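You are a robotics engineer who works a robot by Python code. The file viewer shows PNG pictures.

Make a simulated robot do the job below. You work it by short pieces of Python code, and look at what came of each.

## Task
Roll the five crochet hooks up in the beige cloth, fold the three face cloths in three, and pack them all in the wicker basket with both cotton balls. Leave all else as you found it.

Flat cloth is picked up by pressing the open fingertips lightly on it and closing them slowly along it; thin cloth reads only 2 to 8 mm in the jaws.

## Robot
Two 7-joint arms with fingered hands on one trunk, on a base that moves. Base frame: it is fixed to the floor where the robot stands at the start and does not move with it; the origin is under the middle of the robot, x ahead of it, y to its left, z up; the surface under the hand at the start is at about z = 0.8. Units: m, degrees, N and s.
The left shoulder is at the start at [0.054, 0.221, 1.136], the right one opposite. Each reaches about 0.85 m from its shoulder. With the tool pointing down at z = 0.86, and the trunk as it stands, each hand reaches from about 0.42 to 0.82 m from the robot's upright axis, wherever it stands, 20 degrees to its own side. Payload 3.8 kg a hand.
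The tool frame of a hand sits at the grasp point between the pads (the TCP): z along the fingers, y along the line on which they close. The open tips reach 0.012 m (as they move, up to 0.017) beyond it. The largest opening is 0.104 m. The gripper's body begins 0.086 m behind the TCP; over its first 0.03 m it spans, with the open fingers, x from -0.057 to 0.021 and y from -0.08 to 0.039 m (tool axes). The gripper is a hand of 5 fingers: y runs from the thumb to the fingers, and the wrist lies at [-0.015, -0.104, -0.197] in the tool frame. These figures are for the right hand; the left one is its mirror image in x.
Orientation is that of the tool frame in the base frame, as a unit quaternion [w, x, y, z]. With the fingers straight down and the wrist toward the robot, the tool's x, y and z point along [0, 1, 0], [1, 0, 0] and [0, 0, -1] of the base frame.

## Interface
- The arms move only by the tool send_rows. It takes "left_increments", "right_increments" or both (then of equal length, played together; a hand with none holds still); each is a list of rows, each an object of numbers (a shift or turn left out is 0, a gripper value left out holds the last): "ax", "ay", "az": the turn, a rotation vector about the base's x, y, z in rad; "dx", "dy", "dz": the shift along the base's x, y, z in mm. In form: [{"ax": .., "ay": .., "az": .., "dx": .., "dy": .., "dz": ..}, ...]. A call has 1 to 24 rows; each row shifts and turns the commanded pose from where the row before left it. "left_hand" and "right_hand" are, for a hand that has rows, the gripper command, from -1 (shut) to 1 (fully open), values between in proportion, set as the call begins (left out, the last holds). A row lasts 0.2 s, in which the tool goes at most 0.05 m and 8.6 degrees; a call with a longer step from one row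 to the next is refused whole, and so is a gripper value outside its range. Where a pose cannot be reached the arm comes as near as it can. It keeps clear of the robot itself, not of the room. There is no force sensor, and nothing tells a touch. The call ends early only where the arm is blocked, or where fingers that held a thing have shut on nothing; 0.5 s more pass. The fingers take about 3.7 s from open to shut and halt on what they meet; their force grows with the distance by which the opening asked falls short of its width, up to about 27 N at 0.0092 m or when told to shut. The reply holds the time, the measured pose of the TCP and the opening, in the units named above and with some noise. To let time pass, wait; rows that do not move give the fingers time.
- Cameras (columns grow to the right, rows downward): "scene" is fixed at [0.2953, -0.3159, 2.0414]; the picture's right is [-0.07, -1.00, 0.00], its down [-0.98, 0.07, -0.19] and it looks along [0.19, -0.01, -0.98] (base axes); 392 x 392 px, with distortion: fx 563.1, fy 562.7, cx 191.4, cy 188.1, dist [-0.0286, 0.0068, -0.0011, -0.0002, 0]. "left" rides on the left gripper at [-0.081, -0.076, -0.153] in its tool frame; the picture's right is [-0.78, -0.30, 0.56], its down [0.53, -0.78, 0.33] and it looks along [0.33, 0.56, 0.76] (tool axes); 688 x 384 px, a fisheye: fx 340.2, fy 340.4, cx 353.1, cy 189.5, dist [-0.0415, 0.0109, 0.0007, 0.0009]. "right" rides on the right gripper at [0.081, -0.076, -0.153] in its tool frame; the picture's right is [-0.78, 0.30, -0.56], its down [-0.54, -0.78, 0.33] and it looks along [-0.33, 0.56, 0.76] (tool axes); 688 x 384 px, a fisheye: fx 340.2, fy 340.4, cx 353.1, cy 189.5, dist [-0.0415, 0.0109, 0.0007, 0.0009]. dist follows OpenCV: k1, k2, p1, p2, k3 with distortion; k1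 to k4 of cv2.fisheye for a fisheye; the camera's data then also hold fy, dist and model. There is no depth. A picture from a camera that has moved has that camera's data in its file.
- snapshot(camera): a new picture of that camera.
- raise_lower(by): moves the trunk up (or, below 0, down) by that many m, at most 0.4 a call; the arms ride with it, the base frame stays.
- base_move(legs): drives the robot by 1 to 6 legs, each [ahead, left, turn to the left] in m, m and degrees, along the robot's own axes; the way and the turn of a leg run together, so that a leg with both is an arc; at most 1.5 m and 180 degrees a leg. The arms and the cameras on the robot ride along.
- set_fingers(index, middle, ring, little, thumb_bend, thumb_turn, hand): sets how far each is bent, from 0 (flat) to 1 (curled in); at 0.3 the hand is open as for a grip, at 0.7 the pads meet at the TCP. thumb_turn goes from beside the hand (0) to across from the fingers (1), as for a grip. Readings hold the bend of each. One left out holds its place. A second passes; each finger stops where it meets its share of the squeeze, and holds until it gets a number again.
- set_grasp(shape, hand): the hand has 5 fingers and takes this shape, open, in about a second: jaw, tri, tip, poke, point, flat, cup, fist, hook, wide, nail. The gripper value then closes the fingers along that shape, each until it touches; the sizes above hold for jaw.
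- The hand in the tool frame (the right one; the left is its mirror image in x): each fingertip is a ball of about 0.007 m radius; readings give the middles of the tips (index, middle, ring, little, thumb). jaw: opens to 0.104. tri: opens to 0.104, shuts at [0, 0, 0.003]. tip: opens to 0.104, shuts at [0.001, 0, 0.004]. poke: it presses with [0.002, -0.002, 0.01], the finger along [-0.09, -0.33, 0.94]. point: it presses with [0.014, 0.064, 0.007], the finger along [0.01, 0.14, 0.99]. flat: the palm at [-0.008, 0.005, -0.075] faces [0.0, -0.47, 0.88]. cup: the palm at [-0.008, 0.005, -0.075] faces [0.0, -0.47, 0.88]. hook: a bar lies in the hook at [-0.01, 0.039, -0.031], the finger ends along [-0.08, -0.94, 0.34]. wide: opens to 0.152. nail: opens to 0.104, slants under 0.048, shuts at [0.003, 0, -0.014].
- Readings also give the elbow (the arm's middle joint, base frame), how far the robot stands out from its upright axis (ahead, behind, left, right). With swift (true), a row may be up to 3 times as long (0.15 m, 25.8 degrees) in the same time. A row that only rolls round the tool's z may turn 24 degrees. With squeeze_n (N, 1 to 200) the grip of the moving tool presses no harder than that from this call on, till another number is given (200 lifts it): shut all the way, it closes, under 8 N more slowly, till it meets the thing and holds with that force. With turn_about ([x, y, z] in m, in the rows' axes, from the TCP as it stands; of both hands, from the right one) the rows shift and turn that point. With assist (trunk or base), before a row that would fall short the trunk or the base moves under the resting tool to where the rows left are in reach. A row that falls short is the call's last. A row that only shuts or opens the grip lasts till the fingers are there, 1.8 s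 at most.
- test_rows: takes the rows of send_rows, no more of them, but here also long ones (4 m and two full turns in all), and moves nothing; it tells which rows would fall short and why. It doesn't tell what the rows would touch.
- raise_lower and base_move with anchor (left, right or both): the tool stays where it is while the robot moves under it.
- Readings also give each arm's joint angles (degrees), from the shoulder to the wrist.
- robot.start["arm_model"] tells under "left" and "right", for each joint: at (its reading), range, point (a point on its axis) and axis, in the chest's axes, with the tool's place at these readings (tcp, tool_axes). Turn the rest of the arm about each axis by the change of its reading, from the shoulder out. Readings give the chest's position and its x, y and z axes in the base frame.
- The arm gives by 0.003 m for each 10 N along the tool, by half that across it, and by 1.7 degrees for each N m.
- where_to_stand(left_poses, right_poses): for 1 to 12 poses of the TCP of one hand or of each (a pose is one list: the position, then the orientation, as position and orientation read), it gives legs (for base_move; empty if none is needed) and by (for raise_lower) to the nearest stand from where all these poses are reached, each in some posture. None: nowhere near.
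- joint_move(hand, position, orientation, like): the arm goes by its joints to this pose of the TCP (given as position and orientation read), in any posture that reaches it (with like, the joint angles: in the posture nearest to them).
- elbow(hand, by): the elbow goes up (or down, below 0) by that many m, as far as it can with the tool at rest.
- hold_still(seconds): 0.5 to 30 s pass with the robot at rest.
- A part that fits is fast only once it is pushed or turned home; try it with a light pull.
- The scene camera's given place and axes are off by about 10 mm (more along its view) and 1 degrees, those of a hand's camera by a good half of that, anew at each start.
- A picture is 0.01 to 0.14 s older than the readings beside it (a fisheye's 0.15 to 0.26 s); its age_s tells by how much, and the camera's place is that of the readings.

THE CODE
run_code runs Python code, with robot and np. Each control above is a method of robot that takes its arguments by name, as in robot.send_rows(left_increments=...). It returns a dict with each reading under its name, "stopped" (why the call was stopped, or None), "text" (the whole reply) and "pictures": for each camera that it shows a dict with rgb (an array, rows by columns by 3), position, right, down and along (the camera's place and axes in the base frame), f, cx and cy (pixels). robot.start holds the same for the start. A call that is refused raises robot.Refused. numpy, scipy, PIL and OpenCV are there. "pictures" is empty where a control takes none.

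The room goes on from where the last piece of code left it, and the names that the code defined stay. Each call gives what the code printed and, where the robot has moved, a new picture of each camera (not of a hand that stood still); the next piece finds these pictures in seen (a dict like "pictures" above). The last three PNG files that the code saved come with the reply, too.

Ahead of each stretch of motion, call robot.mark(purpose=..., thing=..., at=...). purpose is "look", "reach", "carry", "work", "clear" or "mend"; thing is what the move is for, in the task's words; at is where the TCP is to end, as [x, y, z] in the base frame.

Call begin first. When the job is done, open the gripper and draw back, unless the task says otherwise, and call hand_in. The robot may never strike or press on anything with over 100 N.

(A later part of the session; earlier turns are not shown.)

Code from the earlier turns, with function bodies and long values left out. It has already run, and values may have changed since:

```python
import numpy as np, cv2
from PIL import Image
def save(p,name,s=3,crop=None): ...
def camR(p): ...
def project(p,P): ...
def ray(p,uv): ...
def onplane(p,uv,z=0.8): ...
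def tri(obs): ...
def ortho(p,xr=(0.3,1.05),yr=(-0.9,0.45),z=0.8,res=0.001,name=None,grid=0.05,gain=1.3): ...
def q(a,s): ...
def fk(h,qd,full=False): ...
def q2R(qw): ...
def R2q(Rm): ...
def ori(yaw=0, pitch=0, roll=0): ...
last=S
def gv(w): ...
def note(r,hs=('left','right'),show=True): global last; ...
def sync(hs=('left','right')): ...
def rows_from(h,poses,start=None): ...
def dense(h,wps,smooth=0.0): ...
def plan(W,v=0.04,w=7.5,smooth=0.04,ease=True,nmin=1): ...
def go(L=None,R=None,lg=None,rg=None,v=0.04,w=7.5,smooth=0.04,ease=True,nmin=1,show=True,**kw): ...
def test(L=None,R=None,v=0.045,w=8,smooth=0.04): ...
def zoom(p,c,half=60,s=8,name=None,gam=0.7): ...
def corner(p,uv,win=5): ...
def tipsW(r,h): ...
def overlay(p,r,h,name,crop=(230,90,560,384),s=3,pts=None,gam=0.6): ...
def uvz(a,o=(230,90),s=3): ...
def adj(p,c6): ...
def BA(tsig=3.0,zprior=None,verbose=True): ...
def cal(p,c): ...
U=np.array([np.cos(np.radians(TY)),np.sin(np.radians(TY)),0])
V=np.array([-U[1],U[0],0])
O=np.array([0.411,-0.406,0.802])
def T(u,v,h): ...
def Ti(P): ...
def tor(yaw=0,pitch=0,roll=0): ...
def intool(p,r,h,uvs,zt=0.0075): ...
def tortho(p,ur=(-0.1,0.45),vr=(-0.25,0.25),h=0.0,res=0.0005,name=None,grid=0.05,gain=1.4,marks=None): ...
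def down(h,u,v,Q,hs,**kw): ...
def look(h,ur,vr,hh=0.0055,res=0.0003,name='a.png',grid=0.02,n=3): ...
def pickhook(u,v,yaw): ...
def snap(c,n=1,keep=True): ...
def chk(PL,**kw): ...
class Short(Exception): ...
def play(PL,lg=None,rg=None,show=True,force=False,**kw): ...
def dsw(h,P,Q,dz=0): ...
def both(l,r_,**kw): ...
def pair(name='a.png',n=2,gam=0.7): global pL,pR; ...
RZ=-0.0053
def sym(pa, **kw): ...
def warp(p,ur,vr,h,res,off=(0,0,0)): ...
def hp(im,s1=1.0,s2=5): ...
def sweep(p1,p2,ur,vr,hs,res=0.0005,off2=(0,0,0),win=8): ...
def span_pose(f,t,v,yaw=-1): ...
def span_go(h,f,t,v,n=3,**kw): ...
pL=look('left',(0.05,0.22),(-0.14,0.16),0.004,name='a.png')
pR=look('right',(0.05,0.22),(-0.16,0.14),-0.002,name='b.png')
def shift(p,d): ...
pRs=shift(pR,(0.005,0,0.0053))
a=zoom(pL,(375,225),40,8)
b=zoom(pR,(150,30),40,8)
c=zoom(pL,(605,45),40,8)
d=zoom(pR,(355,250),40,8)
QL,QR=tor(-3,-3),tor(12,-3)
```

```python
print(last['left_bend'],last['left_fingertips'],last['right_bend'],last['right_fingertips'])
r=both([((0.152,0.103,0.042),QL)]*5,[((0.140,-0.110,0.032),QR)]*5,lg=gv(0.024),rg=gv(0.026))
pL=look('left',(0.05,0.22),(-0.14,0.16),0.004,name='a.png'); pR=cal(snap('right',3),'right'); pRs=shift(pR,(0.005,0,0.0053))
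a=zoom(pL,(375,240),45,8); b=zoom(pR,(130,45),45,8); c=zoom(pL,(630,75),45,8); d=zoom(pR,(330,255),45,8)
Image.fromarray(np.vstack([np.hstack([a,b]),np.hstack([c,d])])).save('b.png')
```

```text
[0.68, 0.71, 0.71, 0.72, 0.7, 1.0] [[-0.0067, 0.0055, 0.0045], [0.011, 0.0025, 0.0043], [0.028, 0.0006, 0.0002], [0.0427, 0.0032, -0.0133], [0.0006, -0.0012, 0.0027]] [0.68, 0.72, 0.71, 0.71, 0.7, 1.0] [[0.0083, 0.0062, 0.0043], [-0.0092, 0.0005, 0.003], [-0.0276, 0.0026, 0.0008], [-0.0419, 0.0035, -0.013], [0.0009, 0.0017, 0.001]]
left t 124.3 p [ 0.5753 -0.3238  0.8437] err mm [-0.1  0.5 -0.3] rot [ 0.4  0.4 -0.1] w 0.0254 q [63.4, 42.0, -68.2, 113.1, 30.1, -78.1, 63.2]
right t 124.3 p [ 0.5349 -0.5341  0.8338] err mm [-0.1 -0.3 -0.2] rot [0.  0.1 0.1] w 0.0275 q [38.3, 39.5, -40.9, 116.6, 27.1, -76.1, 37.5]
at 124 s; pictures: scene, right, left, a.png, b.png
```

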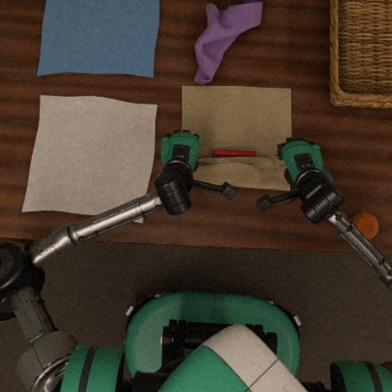

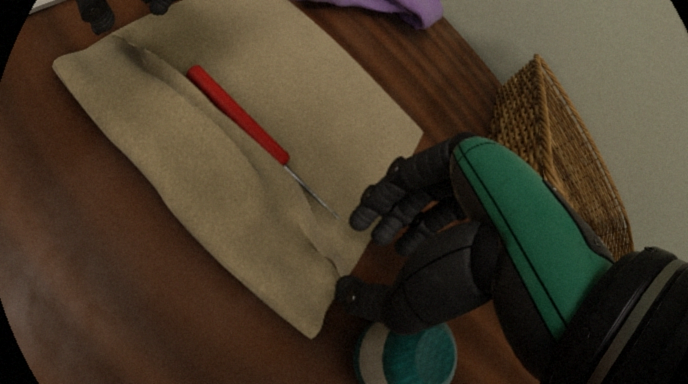

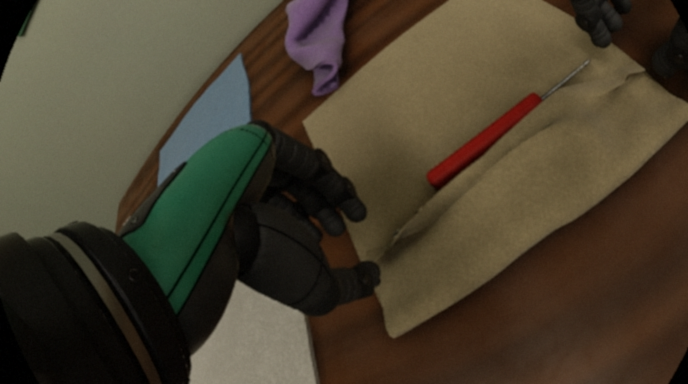

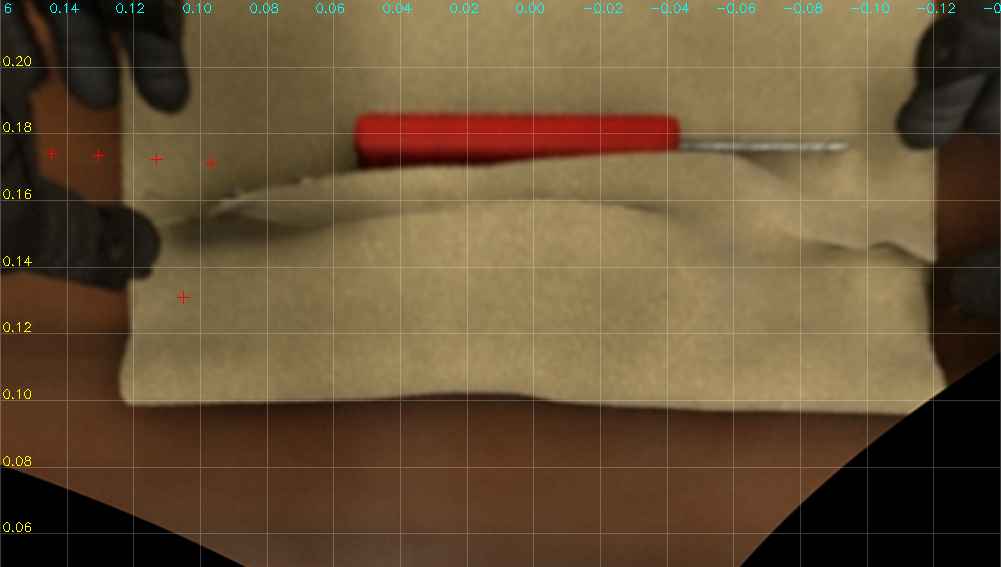

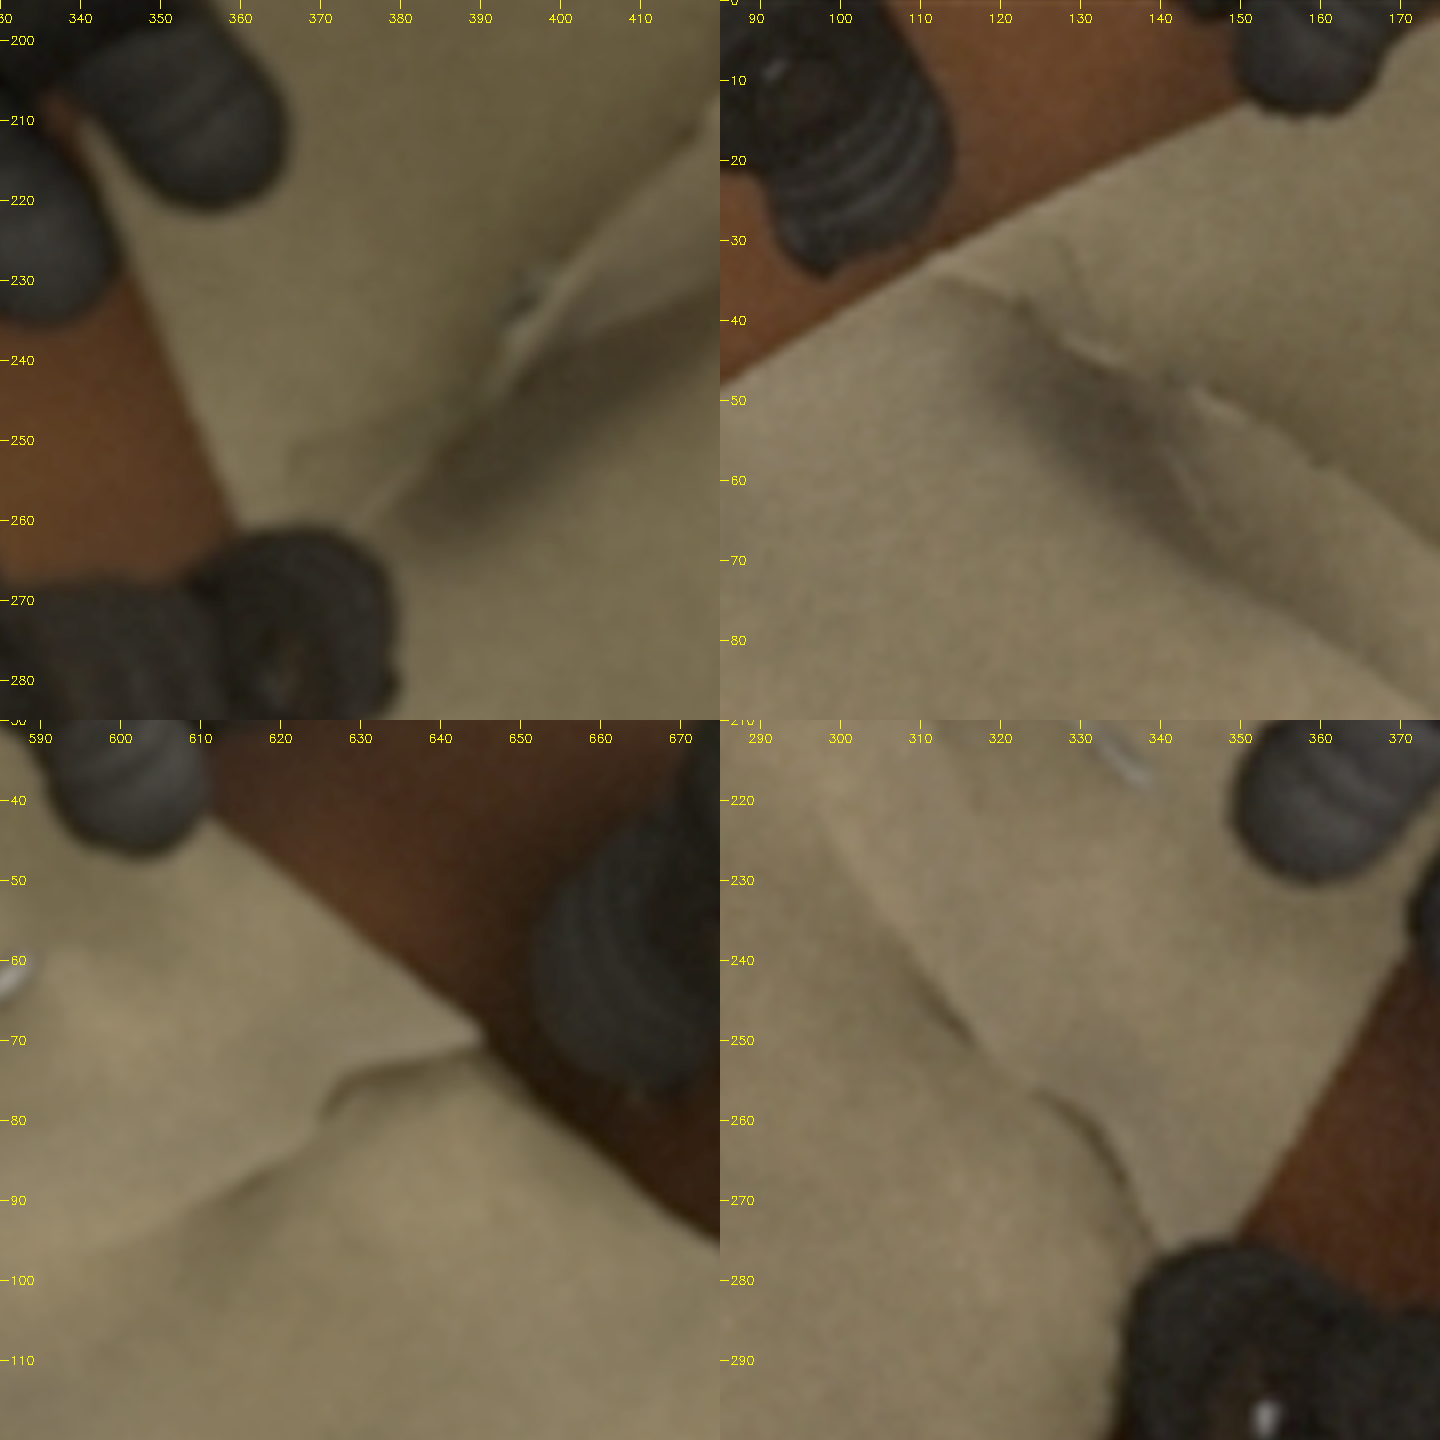

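```python
QL,QR=tor(-3,-3),tor(12,-3)
r=both([((0.143,0.106,0.034),QL),((0.136,0.107,0.024),QL),((0.134,0.107,0.017),QL),((0.134,0.107,0.0125),QL)],
       [((0.135,-0.109,0.026),QR),((0.132,-0.109,0.018),QR),((0.131,-0.109,0.011),QR),((0.131,-0.109,0.0055),QR)],lg=gv(0.030),rg=gv(0.030))
pair()
```

```text
left t 125.6 p [ 0.5575 -0.3182  0.8154] err mm [-0.6 -0.3  0.9] rot [ 0.5  0.3 -0.1] w 0.0297 q [60.7, 44.0, -71.0, 115.2, 26.4, -75.9, 66.4]
right t 125.6 p [ 0.526  -0.5313  0.8085] err mm [-0.2  0.3  1. ] rot [0.  0.1 0.2] w 0.0313 q [35.0, 40.0, -42.0, 116.5, 24.2, -73.0, 38.6]
at 126 s; pictures: scene, right, left, a.png
```

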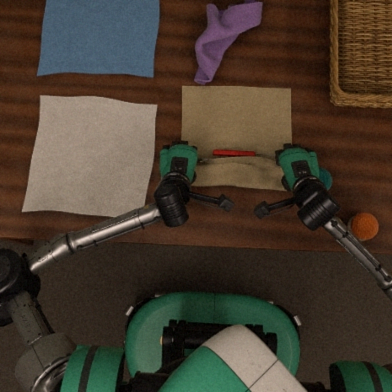

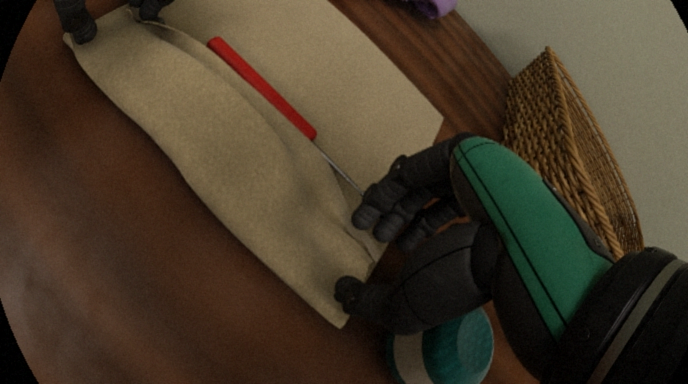

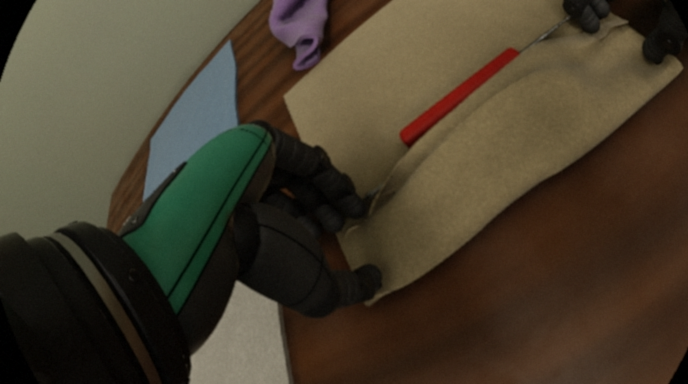

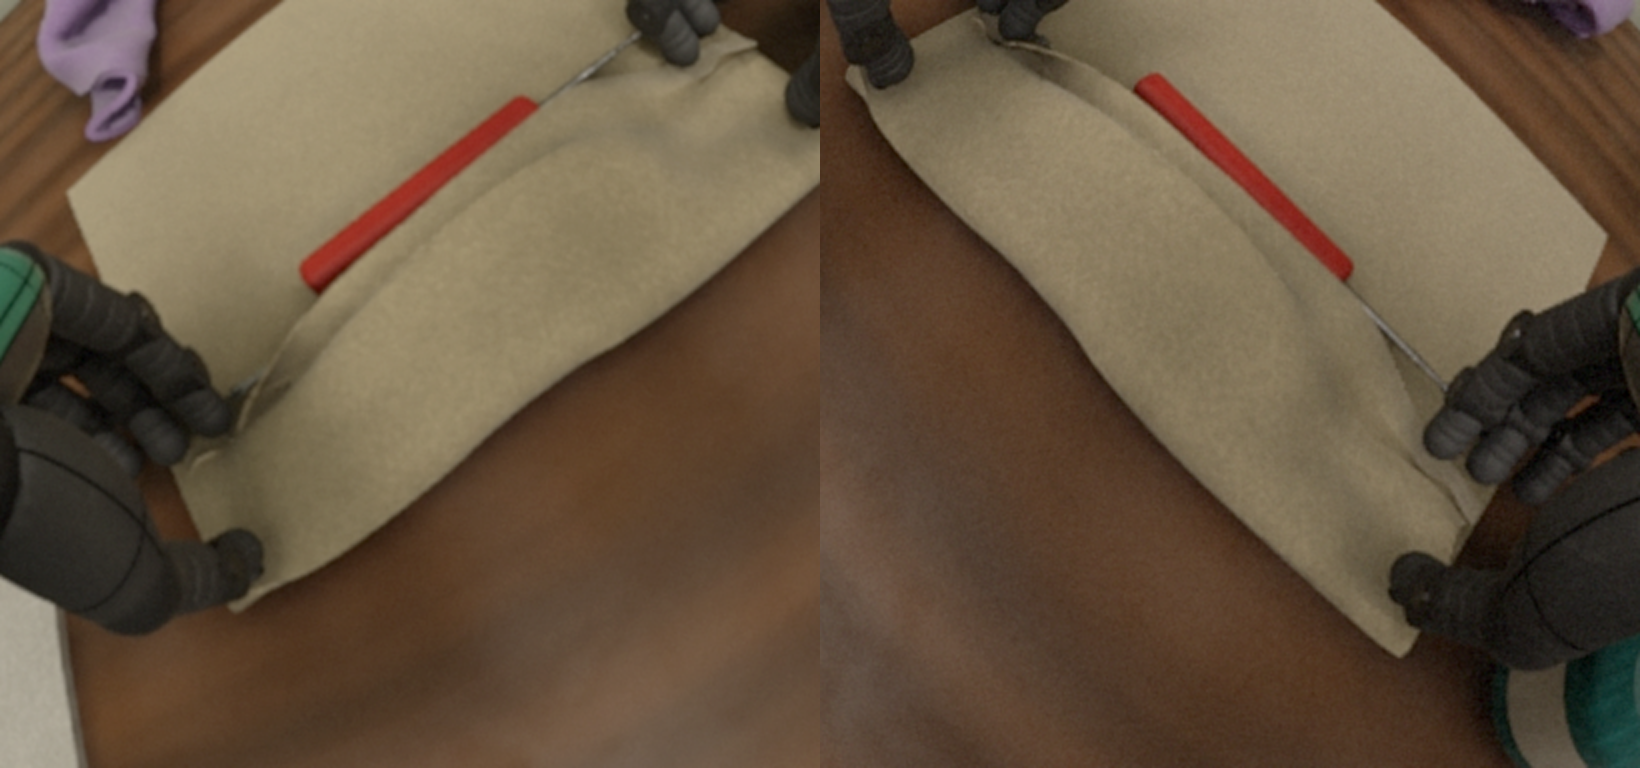

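```python
sh=[0.003,0.006,0.009,0.0115,0.0135,0.0145,0.0145]
r=both([((0.134+s,0.107,0.0115),QL) for s in sh],[((0.131+s,-0.109+0.2*s,0.005),QR) for s in sh],lg=gv(0.002),rg=gv(0.002))
print(last['left_bend'],last['left_fingertips'],last['right_bend'],last['right_fingertips'])
pair()
```

```text
left t 127.5 p [ 0.5722 -0.3204  0.8162] err mm [-0.3 -0.5  2.7] rot [ 0.3  0.2 -0.2] w 0.0 q [61.4, 42.6, -70.5, 112.1, 27.2, -74.8, 64.8]
right t 127.5 p [ 0.5414 -0.5308  0.8087] err mm [ 0.4 -0.2  1.7] rot [-0.   0.2  0.2] w 0.0 q [37.1, 38.0, -42.3, 113.1, 24.6, -72.6, 37.2]
[0.7, 0.71, 0.72, 0.72, 0.7, 1.0] [[-0.0073, 0.0012, 0.0039], [0.0107, 0.001, 0.003], [0.0279, -0.0005, 0.0009], [0.0427, 0.0023, -0.012], [-0.0001, -0.0099, 0.0039]] [0.7, 0.7, 0.72, 0.72, 0.69, 1.0] [[0.007, 0.0028, 0.0037], [-0.0116, 0.0037, 0.0049], [-0.0275, 0.0005, 0.0006], [-0.0433, 0.0012, -0.0121], [0.0012, -0.013, 0.0043]]
at 128 s; pictures: scene, right, left, a.png
```

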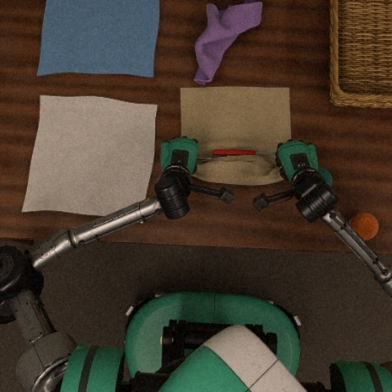

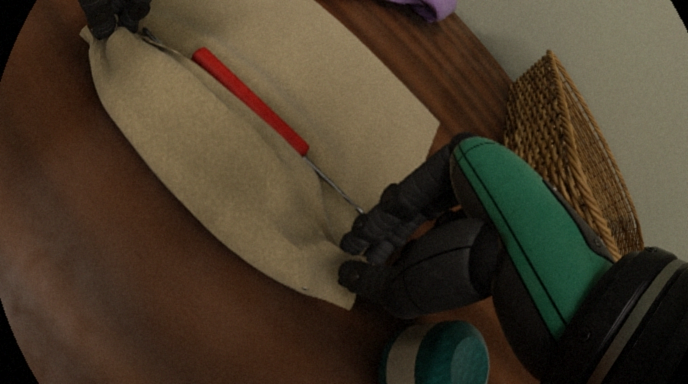

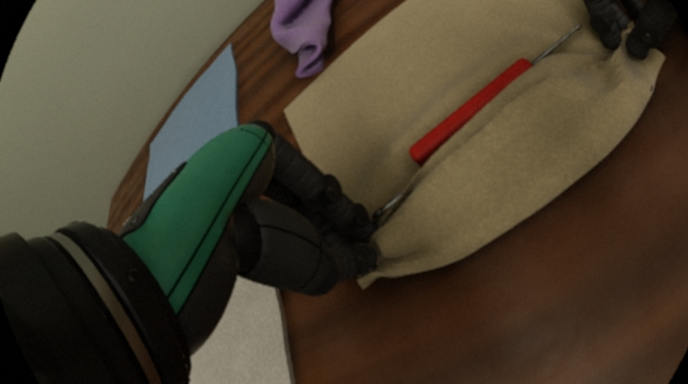

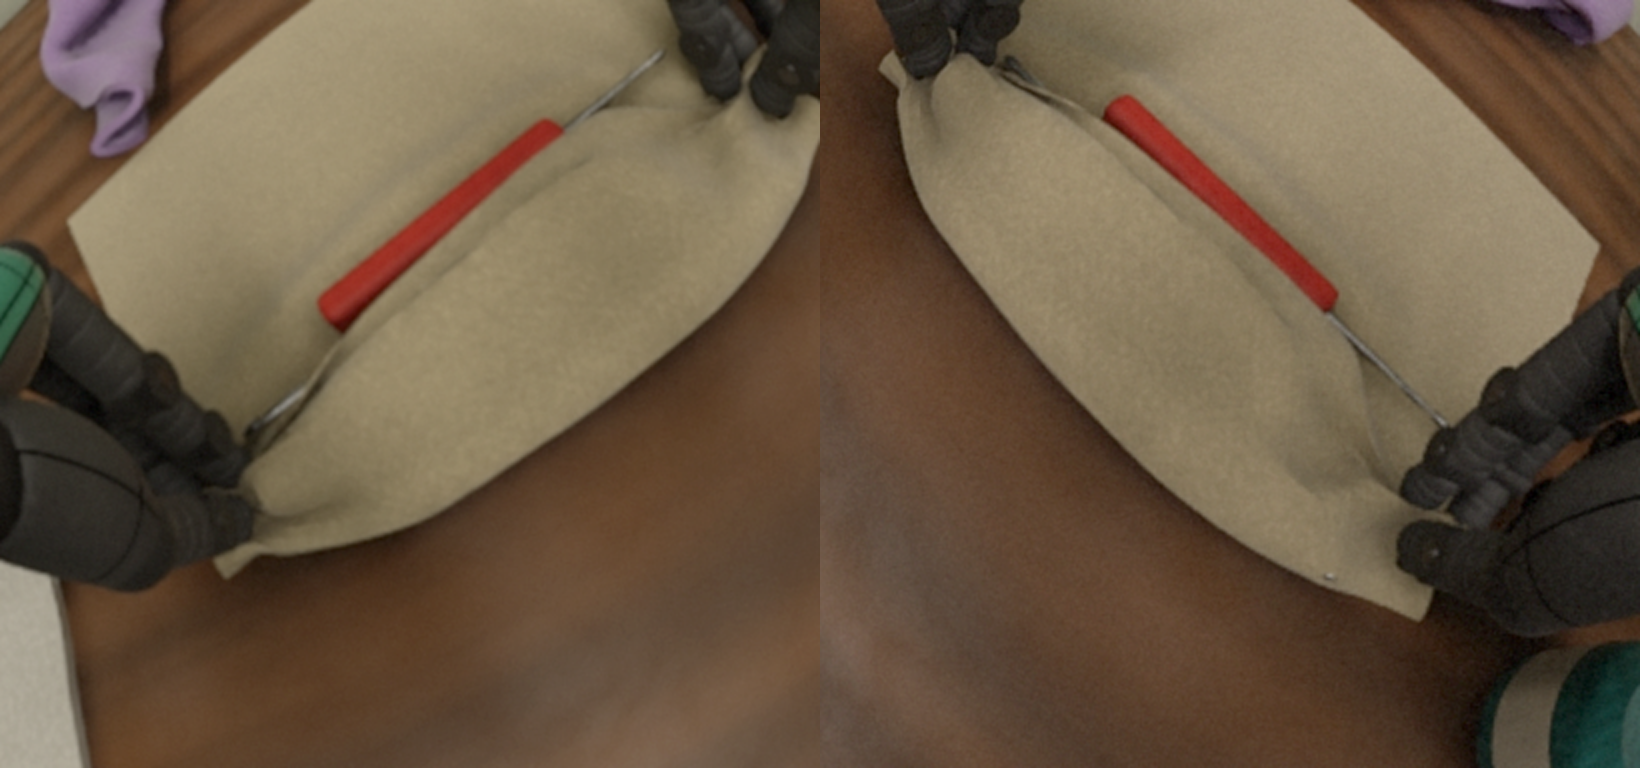

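```python
r=both([((0.148,0.107,0.016),QL),((0.149,0.107,0.022),QL),((0.151,0.107,0.029),QL)],[((0.145,-0.106,0.010),QR),((0.146,-0.106,0.016),QR),((0.147,-0.106,0.023),QR)])
print(last['left_bend'],last['left_fingertips'],last['right_bend'],last['right_fingertips'])
pair()
```

```text
left t 129.2 p [ 0.5752 -0.3203  0.831 ] err mm [ 0.2 -0.1 -0. ] rot [ 0.3  0.4 -0.1] w 0.0 q [62.6, 42.7, -69.3, 112.7, 29.0, -76.3, 63.8]
right t 129.2 p [ 0.5421 -0.5305  0.825 ] err mm [-0.4  0.2 -0. ] rot [0.  0.1 0.1] w 0.0 q [38.4, 37.9, -41.5, 114.3, 25.9, -75.0, 37.0]
[0.7, 0.72, 0.72, 0.72, 0.7, 1.0] [[-0.0067, 0.0027, 0.0043], [0.0123, 0.0, 0.0034], [0.0279, -0.0005, 0.0009], [0.0431, 0.0024, -0.0131], [0.0014, -0.0092, 0.0037]] [0.68, 0.71, 0.72, 0.72, 0.7, 1.0] [[0.0061, 0.0045, 0.0041], [-0.0099, 0.004, 0.0036], [-0.0275, 0.0005, 0.0006], [-0.0433, 0.0012, -0.0121], [0.0024, -0.0083, 0.0044]]
at 129 s; pictures: scene, right, left, a.png
```

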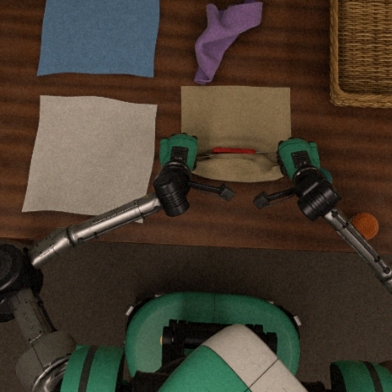

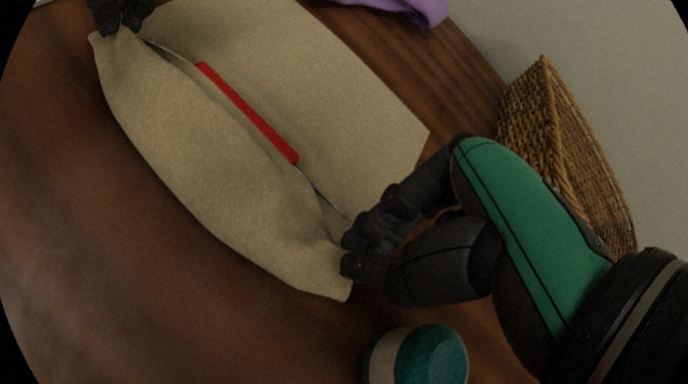

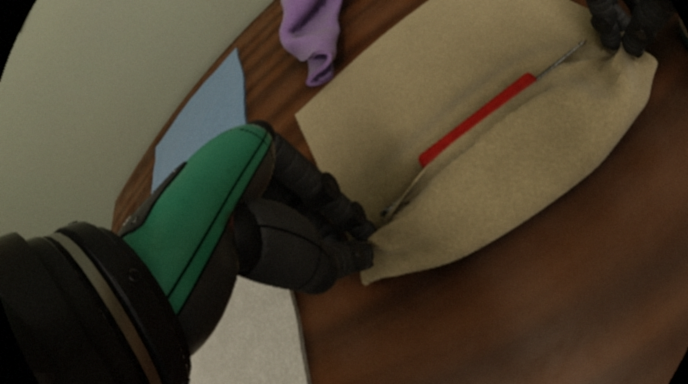

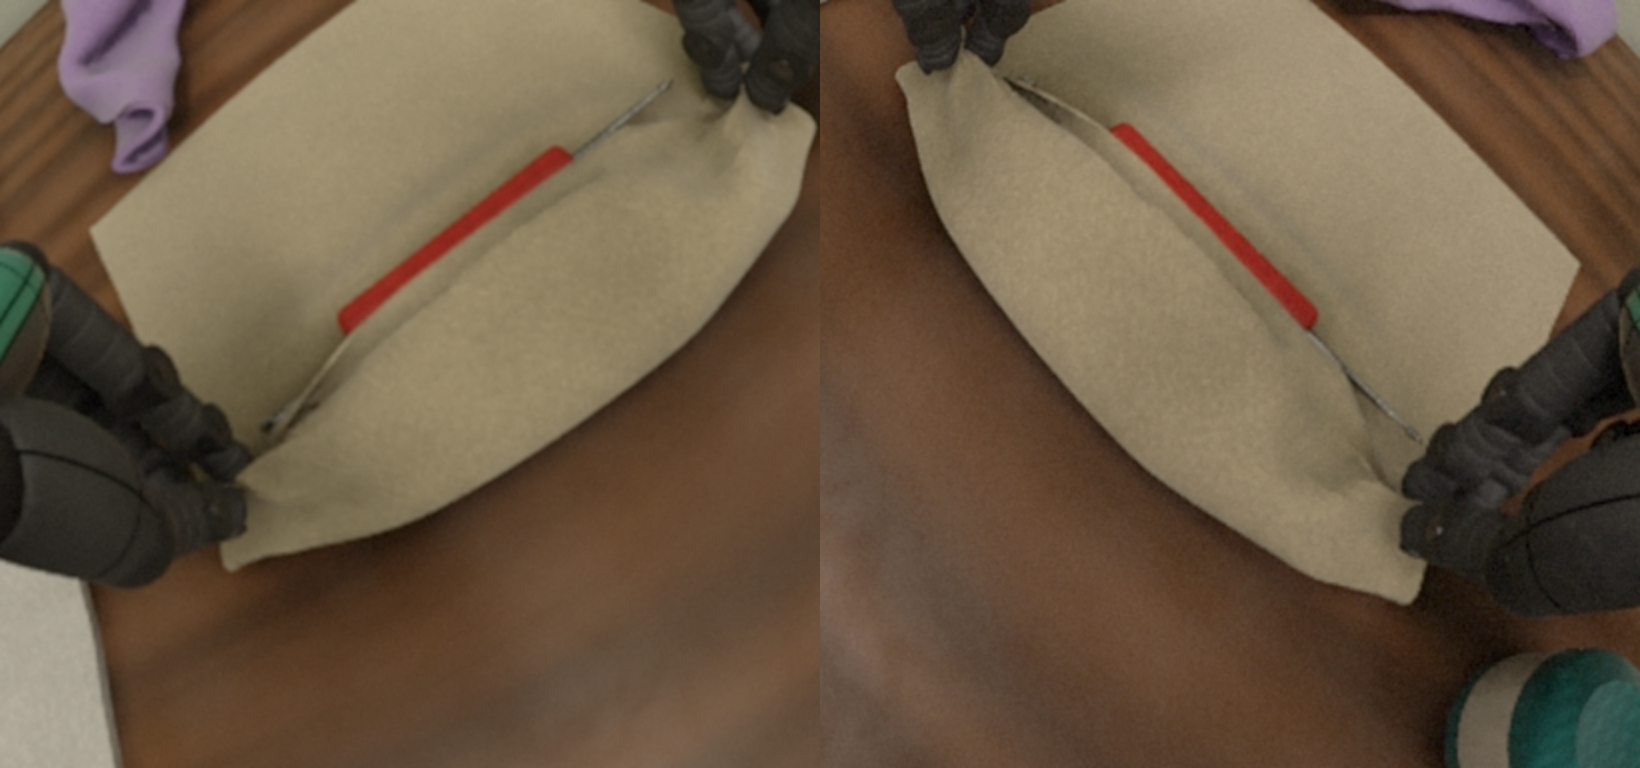

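```python
r=both([((0.156,0.108,0.034),QL),((0.163,0.109,0.038),QL),((0.170,0.110,0.040),QL)],[((0.152,-0.108,0.028),QR),((0.159,-0.110,0.032),QR),((0.166,-0.111,0.034),QR)])
pair(); s=cal(snap('scene',4),'scene'); tortho(s,name='b.png',ur=(0.03,0.38),vr=(-0.2,0.2),h=0.01,res=0.0005,grid=0.02)
```

```text
left t 130.3 p [ 0.5944 -0.3198  0.8421] err mm [ 0.2 -0.   0.1] rot [ 0.4  0.4 -0.1] w 0.0 q [64.3, 41.4, -67.9, 109.3, 31.3, -75.9, 61.1]
right t 130.3 p [ 0.5608 -0.5371  0.8364] err mm [0.2 1.1 0.4] rot [0.  0.1 0.1] w 0.0 q [41.4, 36.6, -40.8, 110.9, 28.0, -75.4, 34.7]
at 130 s; pictures: scene, right, left, a.png, b.png
```

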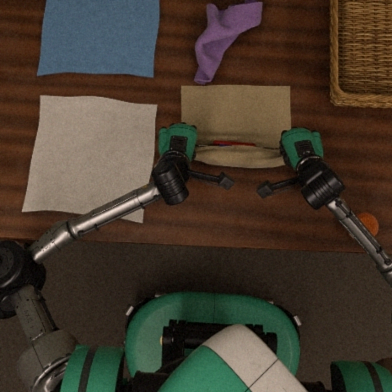

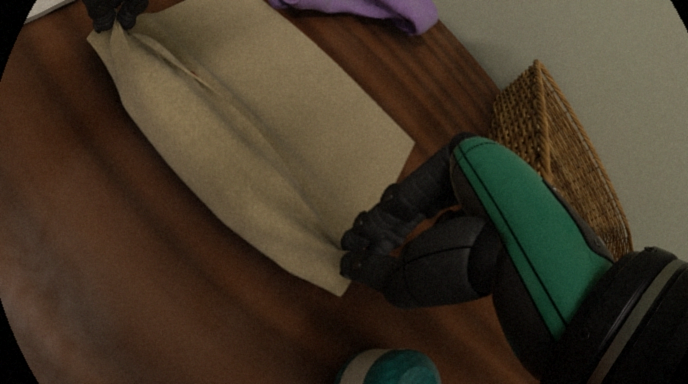

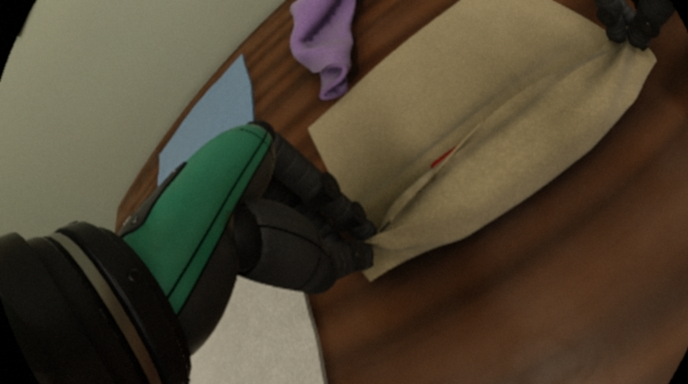

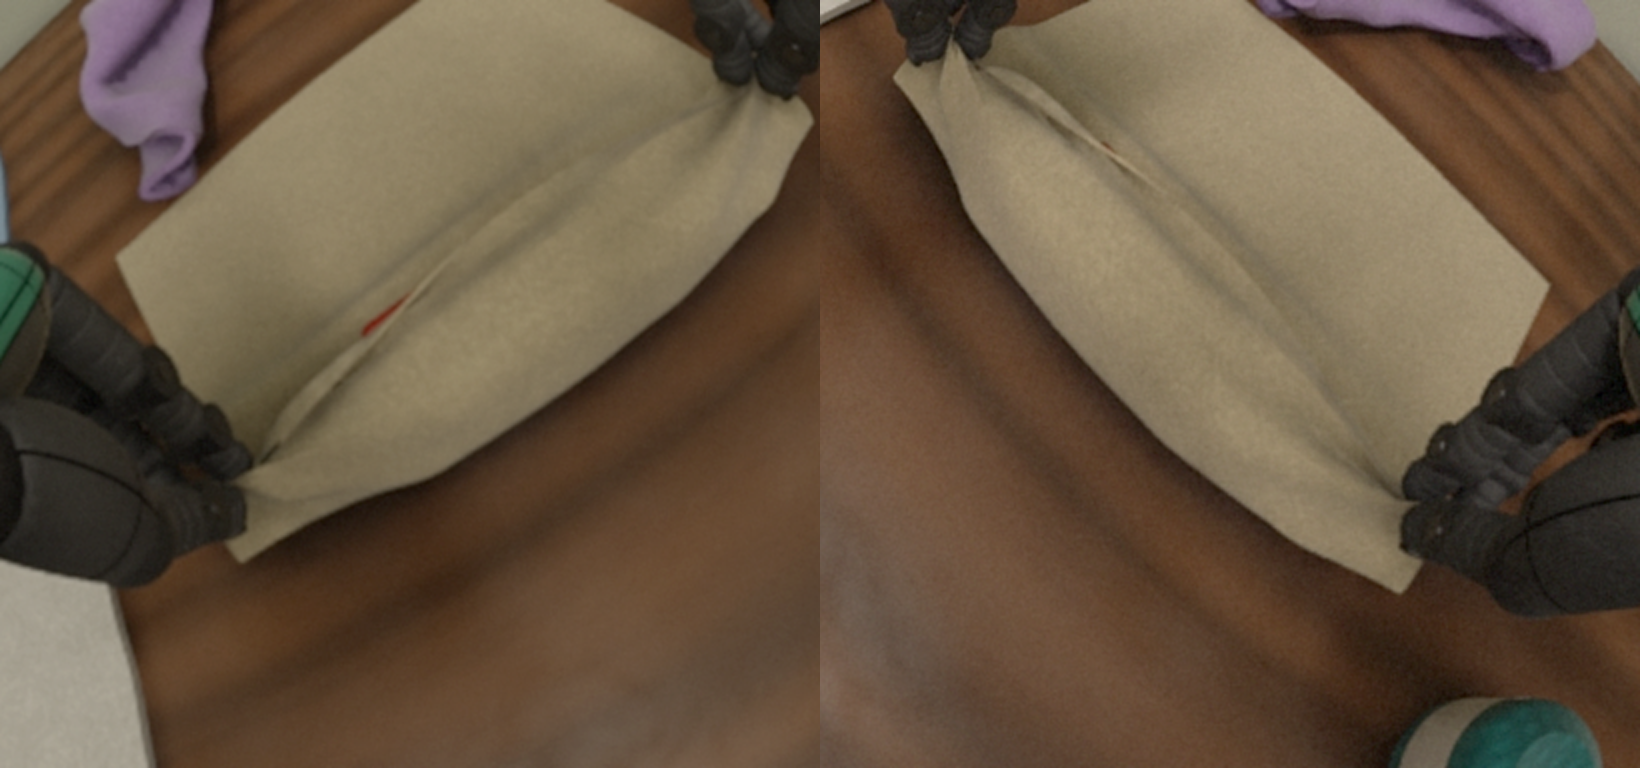

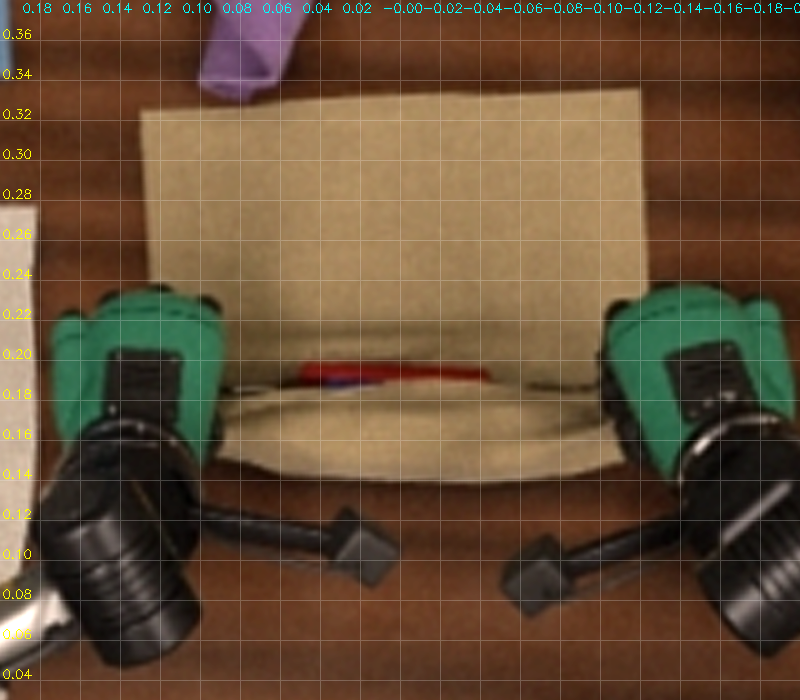

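```python
robot.mark(purpose='clear',thing='beige cloth',at=list(T(0.15,0.108,0.04)))
r=both([((0.168,0.110,0.034),QL),((0.162,0.109,0.026),QL),((0.156,0.108,0.020),QL),((0.153,0.108,0.0165),QL)],[((0.164,-0.111,0.028),QR),((0.158,-0.110,0.020),QR),((0.152,-0.109,0.014),QR),((0.149,-0.109,0.0105),QR)])
r=both([((0.153,0.108,h),QL) for h in (0.0165,0.0165,0.017,0.018,0.022,0.032,0.045)],[((0.149,-0.109,h),QR) for h in (0.0105,0.0105,0.011,0.012,0.016,0.026,0.039)],lg=gv(0.03),rg=gv(0.03))
pair(); s=cal(snap('scene',4),'scene'); tortho(s,name='b.png',ur=(0.03,0.38),vr=(-0.2,0.2),h=0.01,res=0.0005,grid=0.02)
```

```text
left t 131.6 p [ 0.5766 -0.32    0.8199] err mm [-0.5 -0.5  1.4] rot [ 0.3  0.4 -0.1] w 0.0 q [61.3, 42.4, -69.3, 111.6, 27.7, -75.1, 63.7]
right t 131.6 p [ 0.5438 -0.5333  0.8137] err mm [-0.3  0.7  1.2] rot [0.  0.1 0.2] w 0.0 q [38.1, 38.5, -42.4, 113.1, 25.7, -72.8, 37.2]
left t 134.1 p [ 0.5767 -0.3193  0.8472] err mm [-0.4  0.2  0.2] rot [ 0.3  0.4 -0.1] w 0.0305 q [63.9, 42.9, -68.2, 113.4, 30.8, -77.8, 63.0]
right t 134.1 p [ 0.5435 -0.5336  0.8412] err mm [-0.6  0.4  0.2] rot [0.  0.1 0.1] w 0.0308 q [40.2, 38.6, -41.0, 115.0, 27.9, -76.7, 36.9]
at 134 s; pictures: scene, right, left, a.png, b.png
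```

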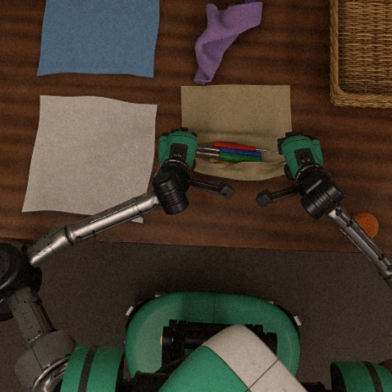

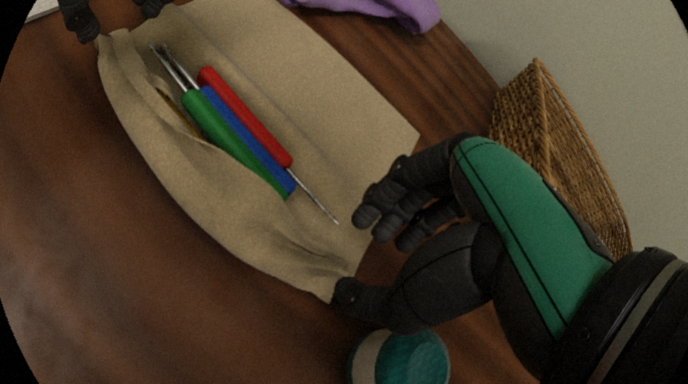

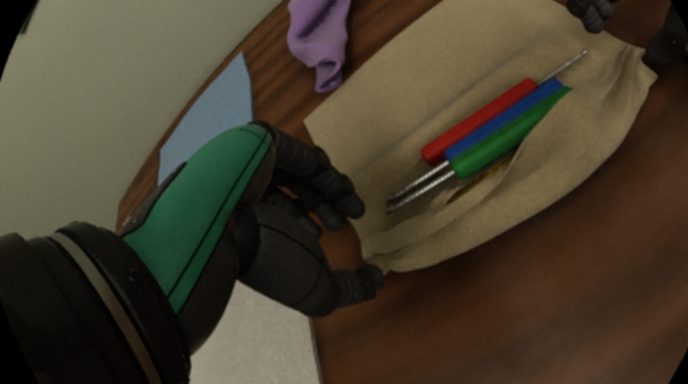

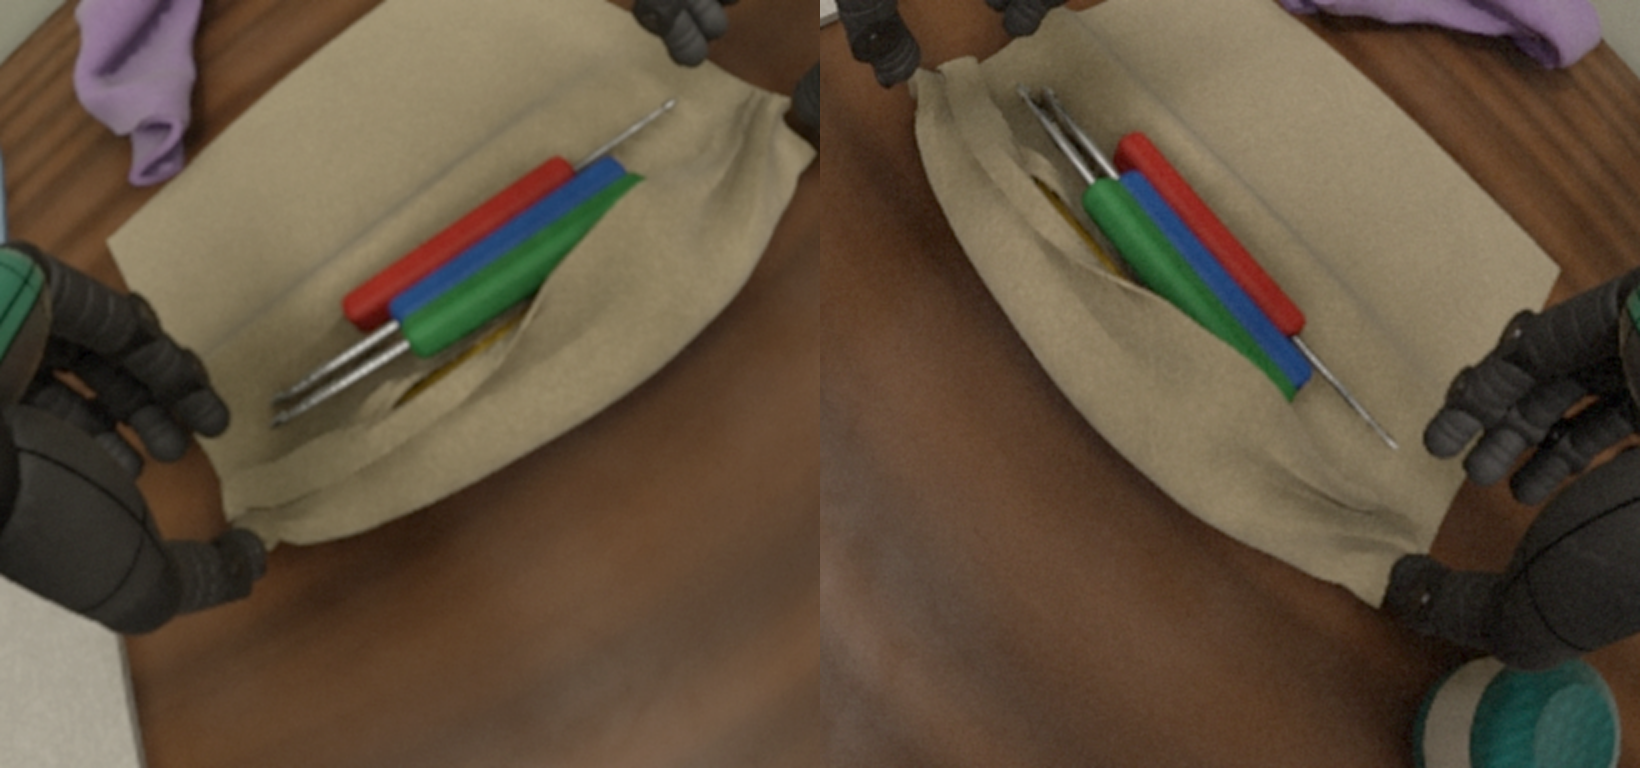

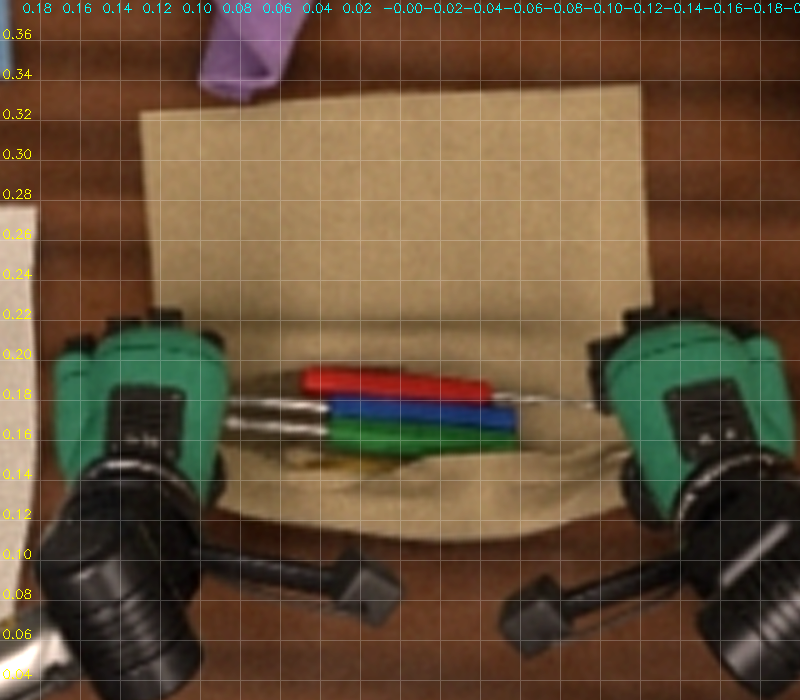

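```python
pL=cal(snap('left',10),'left'); pR=cal(snap('right',10),'right')
def align(pL,pR,ur,vr,h0=0.001):
    best=[]
    a=hp(warp(pL,ur,vr,h0,0.0005)); a=np.clip(a,-3,3)
    big=np.clip(hp(warp(pR,(ur[0]-0.015,ur[1]+0.015),(vr[0]-0.015,vr[1]+0.015),h0+RZ,0.0005)),-3,3)
    m=cv2.matchTemplate(big,a,cv2.TM_CCOEFF_NORMED); i,j=np.unravel_index(m.argmax(),m.shape)
    return (0.015-i*0.0005,0.015-j*0.0005,RZ),float(m.max())
off,c=align(pL,pR,(0.225,0.27),(-0.05,0.05)); print(off,c)
def hmap(pL,pR,ur,vr,off,hs=np.arange(-0.003,0.04,0.001),name='a.png',win=5,thr=0.35,s=2,hb=0.012):
    H,Cm=sweep(pL,pR,ur,vr,hs,off2=off,win=win)
    im=cv2.applyColorMap(np.uint8((H-hs[0])/(hs[-1]-hs[0])*255),cv2.COLORMAP_TURBO)[:,:,::-1].copy(); im[Cm<thr]=0
    us=np.arange(ur[1],ur[0],-0.0005); vs=np.arange(vr[1],vr[0],-0.0005); A,B=np.meshgrid(us,vs,indexing='ij')
    Hs=cv2.medianBlur(H.astype(np.float32),5)
    uv=project(pR,O+(A.reshape(-1,1)+off[0])*U+(B.reshape(-1,1)+off[1])*V+np.c_[0*Hs.ravel(),0*Hs.ravel(),np.full(Hs.size,hb)+off[2]]).astype(np.float32)
    tex=np.uint8(np.clip(cv2.remap(pR['rgb'],uv[:,0].reshape(A.shape),uv[:,1].reshape(A.shape),cv2.INTER_CUBIC)*1.5,0,255))
    out=[]
    for I in (im,tex):
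        I=cv2.resize(I,None,fx=s,fy=s)
        for x in np.arange(np.ceil(ur[0]/0.02)*0.02,ur[1],0.02): r_=int((ur[1]-x)/0.0005*s); cv2.line(I,(0,r_),(12,r_),(255,255,255),1); cv2.putText(I,'%.2f'%x,(14,r_+4),0,0.45,(255,255,255),1)
        for y in np.arange(np.ceil(vr[0]/0.02)*0.02,vr[1],0.02): c_=int((vr[1]-y)/0.0005*s); cv2.line(I,(c_,0),(c_,12),(255,255,255),1); cv2.putText(I,'%.2f'%y,(c_-18,26),0,0.45,(255,255,255),1)
        out.append(I)
    Image.fromarray(np.vstack(out)).save(name); return H,Cm
ur,vr=(0.09,0.23),(-0.13,0.13)
H,Cm=hmap(pL,pR,ur,vr,off)
vv=(0.08,0.06,0.04,0.02,0,-0.02,-0.04,-0.06,-0.08); print('     ',vv)
for u in np.arange(0.105,0.22,0.005):
    i=int((ur[1]-u)/0.0005); print(round(u,3),[int(round(1000*np.median(H[i,int((vr[1]-v)/0.0005)-8:int((vr[1]-v)/0.0005)+8]))) for v in vv])
```

```text
(np.float64(-0.0045000000000000005), np.float64(-0.0020000000000000018), -0.0053) 0.7735692858695984
      (0.08, 0.06, 0.04, 0.02, 0, -0.02, -0.04, -0.06, -0.08)
0.105 [39, 39, 39, 32, 25, 7, 9, 24, 3]
0.11 [32, 39, 21, 18, 7, 4, 0, 7, -3]
0.115 [30, 39, 7, 2, -3, -3, -3, -3, -3]
0.12 [24, 31, -3, 15, 15, 0, -2, -3, -2]
0.125 [23, 17, 10, 37, -3, -3, -3, -3, -3]
0.13 [17, 0, 19, 20, 18, 21, 21, 14, -3]
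0.135 [15, 19, 20, 20, 16, 21, 25, 27, 15]
0.14 [20, 14, 16, 19, 16, 20, 26, 24, 10]
0.145 [22, 9, 12, 19, -3, 31, 27, 23, 18]
0.15 [29, 15, 10, 39, 23, 21, 27, 22, 14]
0.155 [26, 22, 6, 35, 22, 19, 24, 38, 10]
0.16 [25, 20, 3, 27, 24, 18, 21, 30, 7]
0.165 [18, 18, -3, 19, 18, 16, 19, 14, 2]
0.17 [13, 10, 20, 12, 13, 15, 13, 14, -1]
0.175 [7, 5, 16, 5, 8, 9, 6, 11, -2]
0.18 [0, -2, 20, -3, 0, 2, 0, 12, -2]
0.185 [-3, 3, 15, -2, -3, -3, -3, 11, -2]
0.19 [-2, -2, 14, -3, -3, 16, 12, -1, -3]
0.195 [-3, -3, 11, 5, -2, 12, 11, -3, -3]
0.2 [6, 32, 6, 0, -3, 5, 7, 1, 0]
0.205 [14, 19, 0, -3, 2, -2, 2, 4, 3]
0.21 [16, 16, 14, 11, -3, -3, 7, 5, 4]
0.215 [16, 15, 13, 12, 13, 10, 8, 8, 5]
at 134 s; pictures: a.png
```

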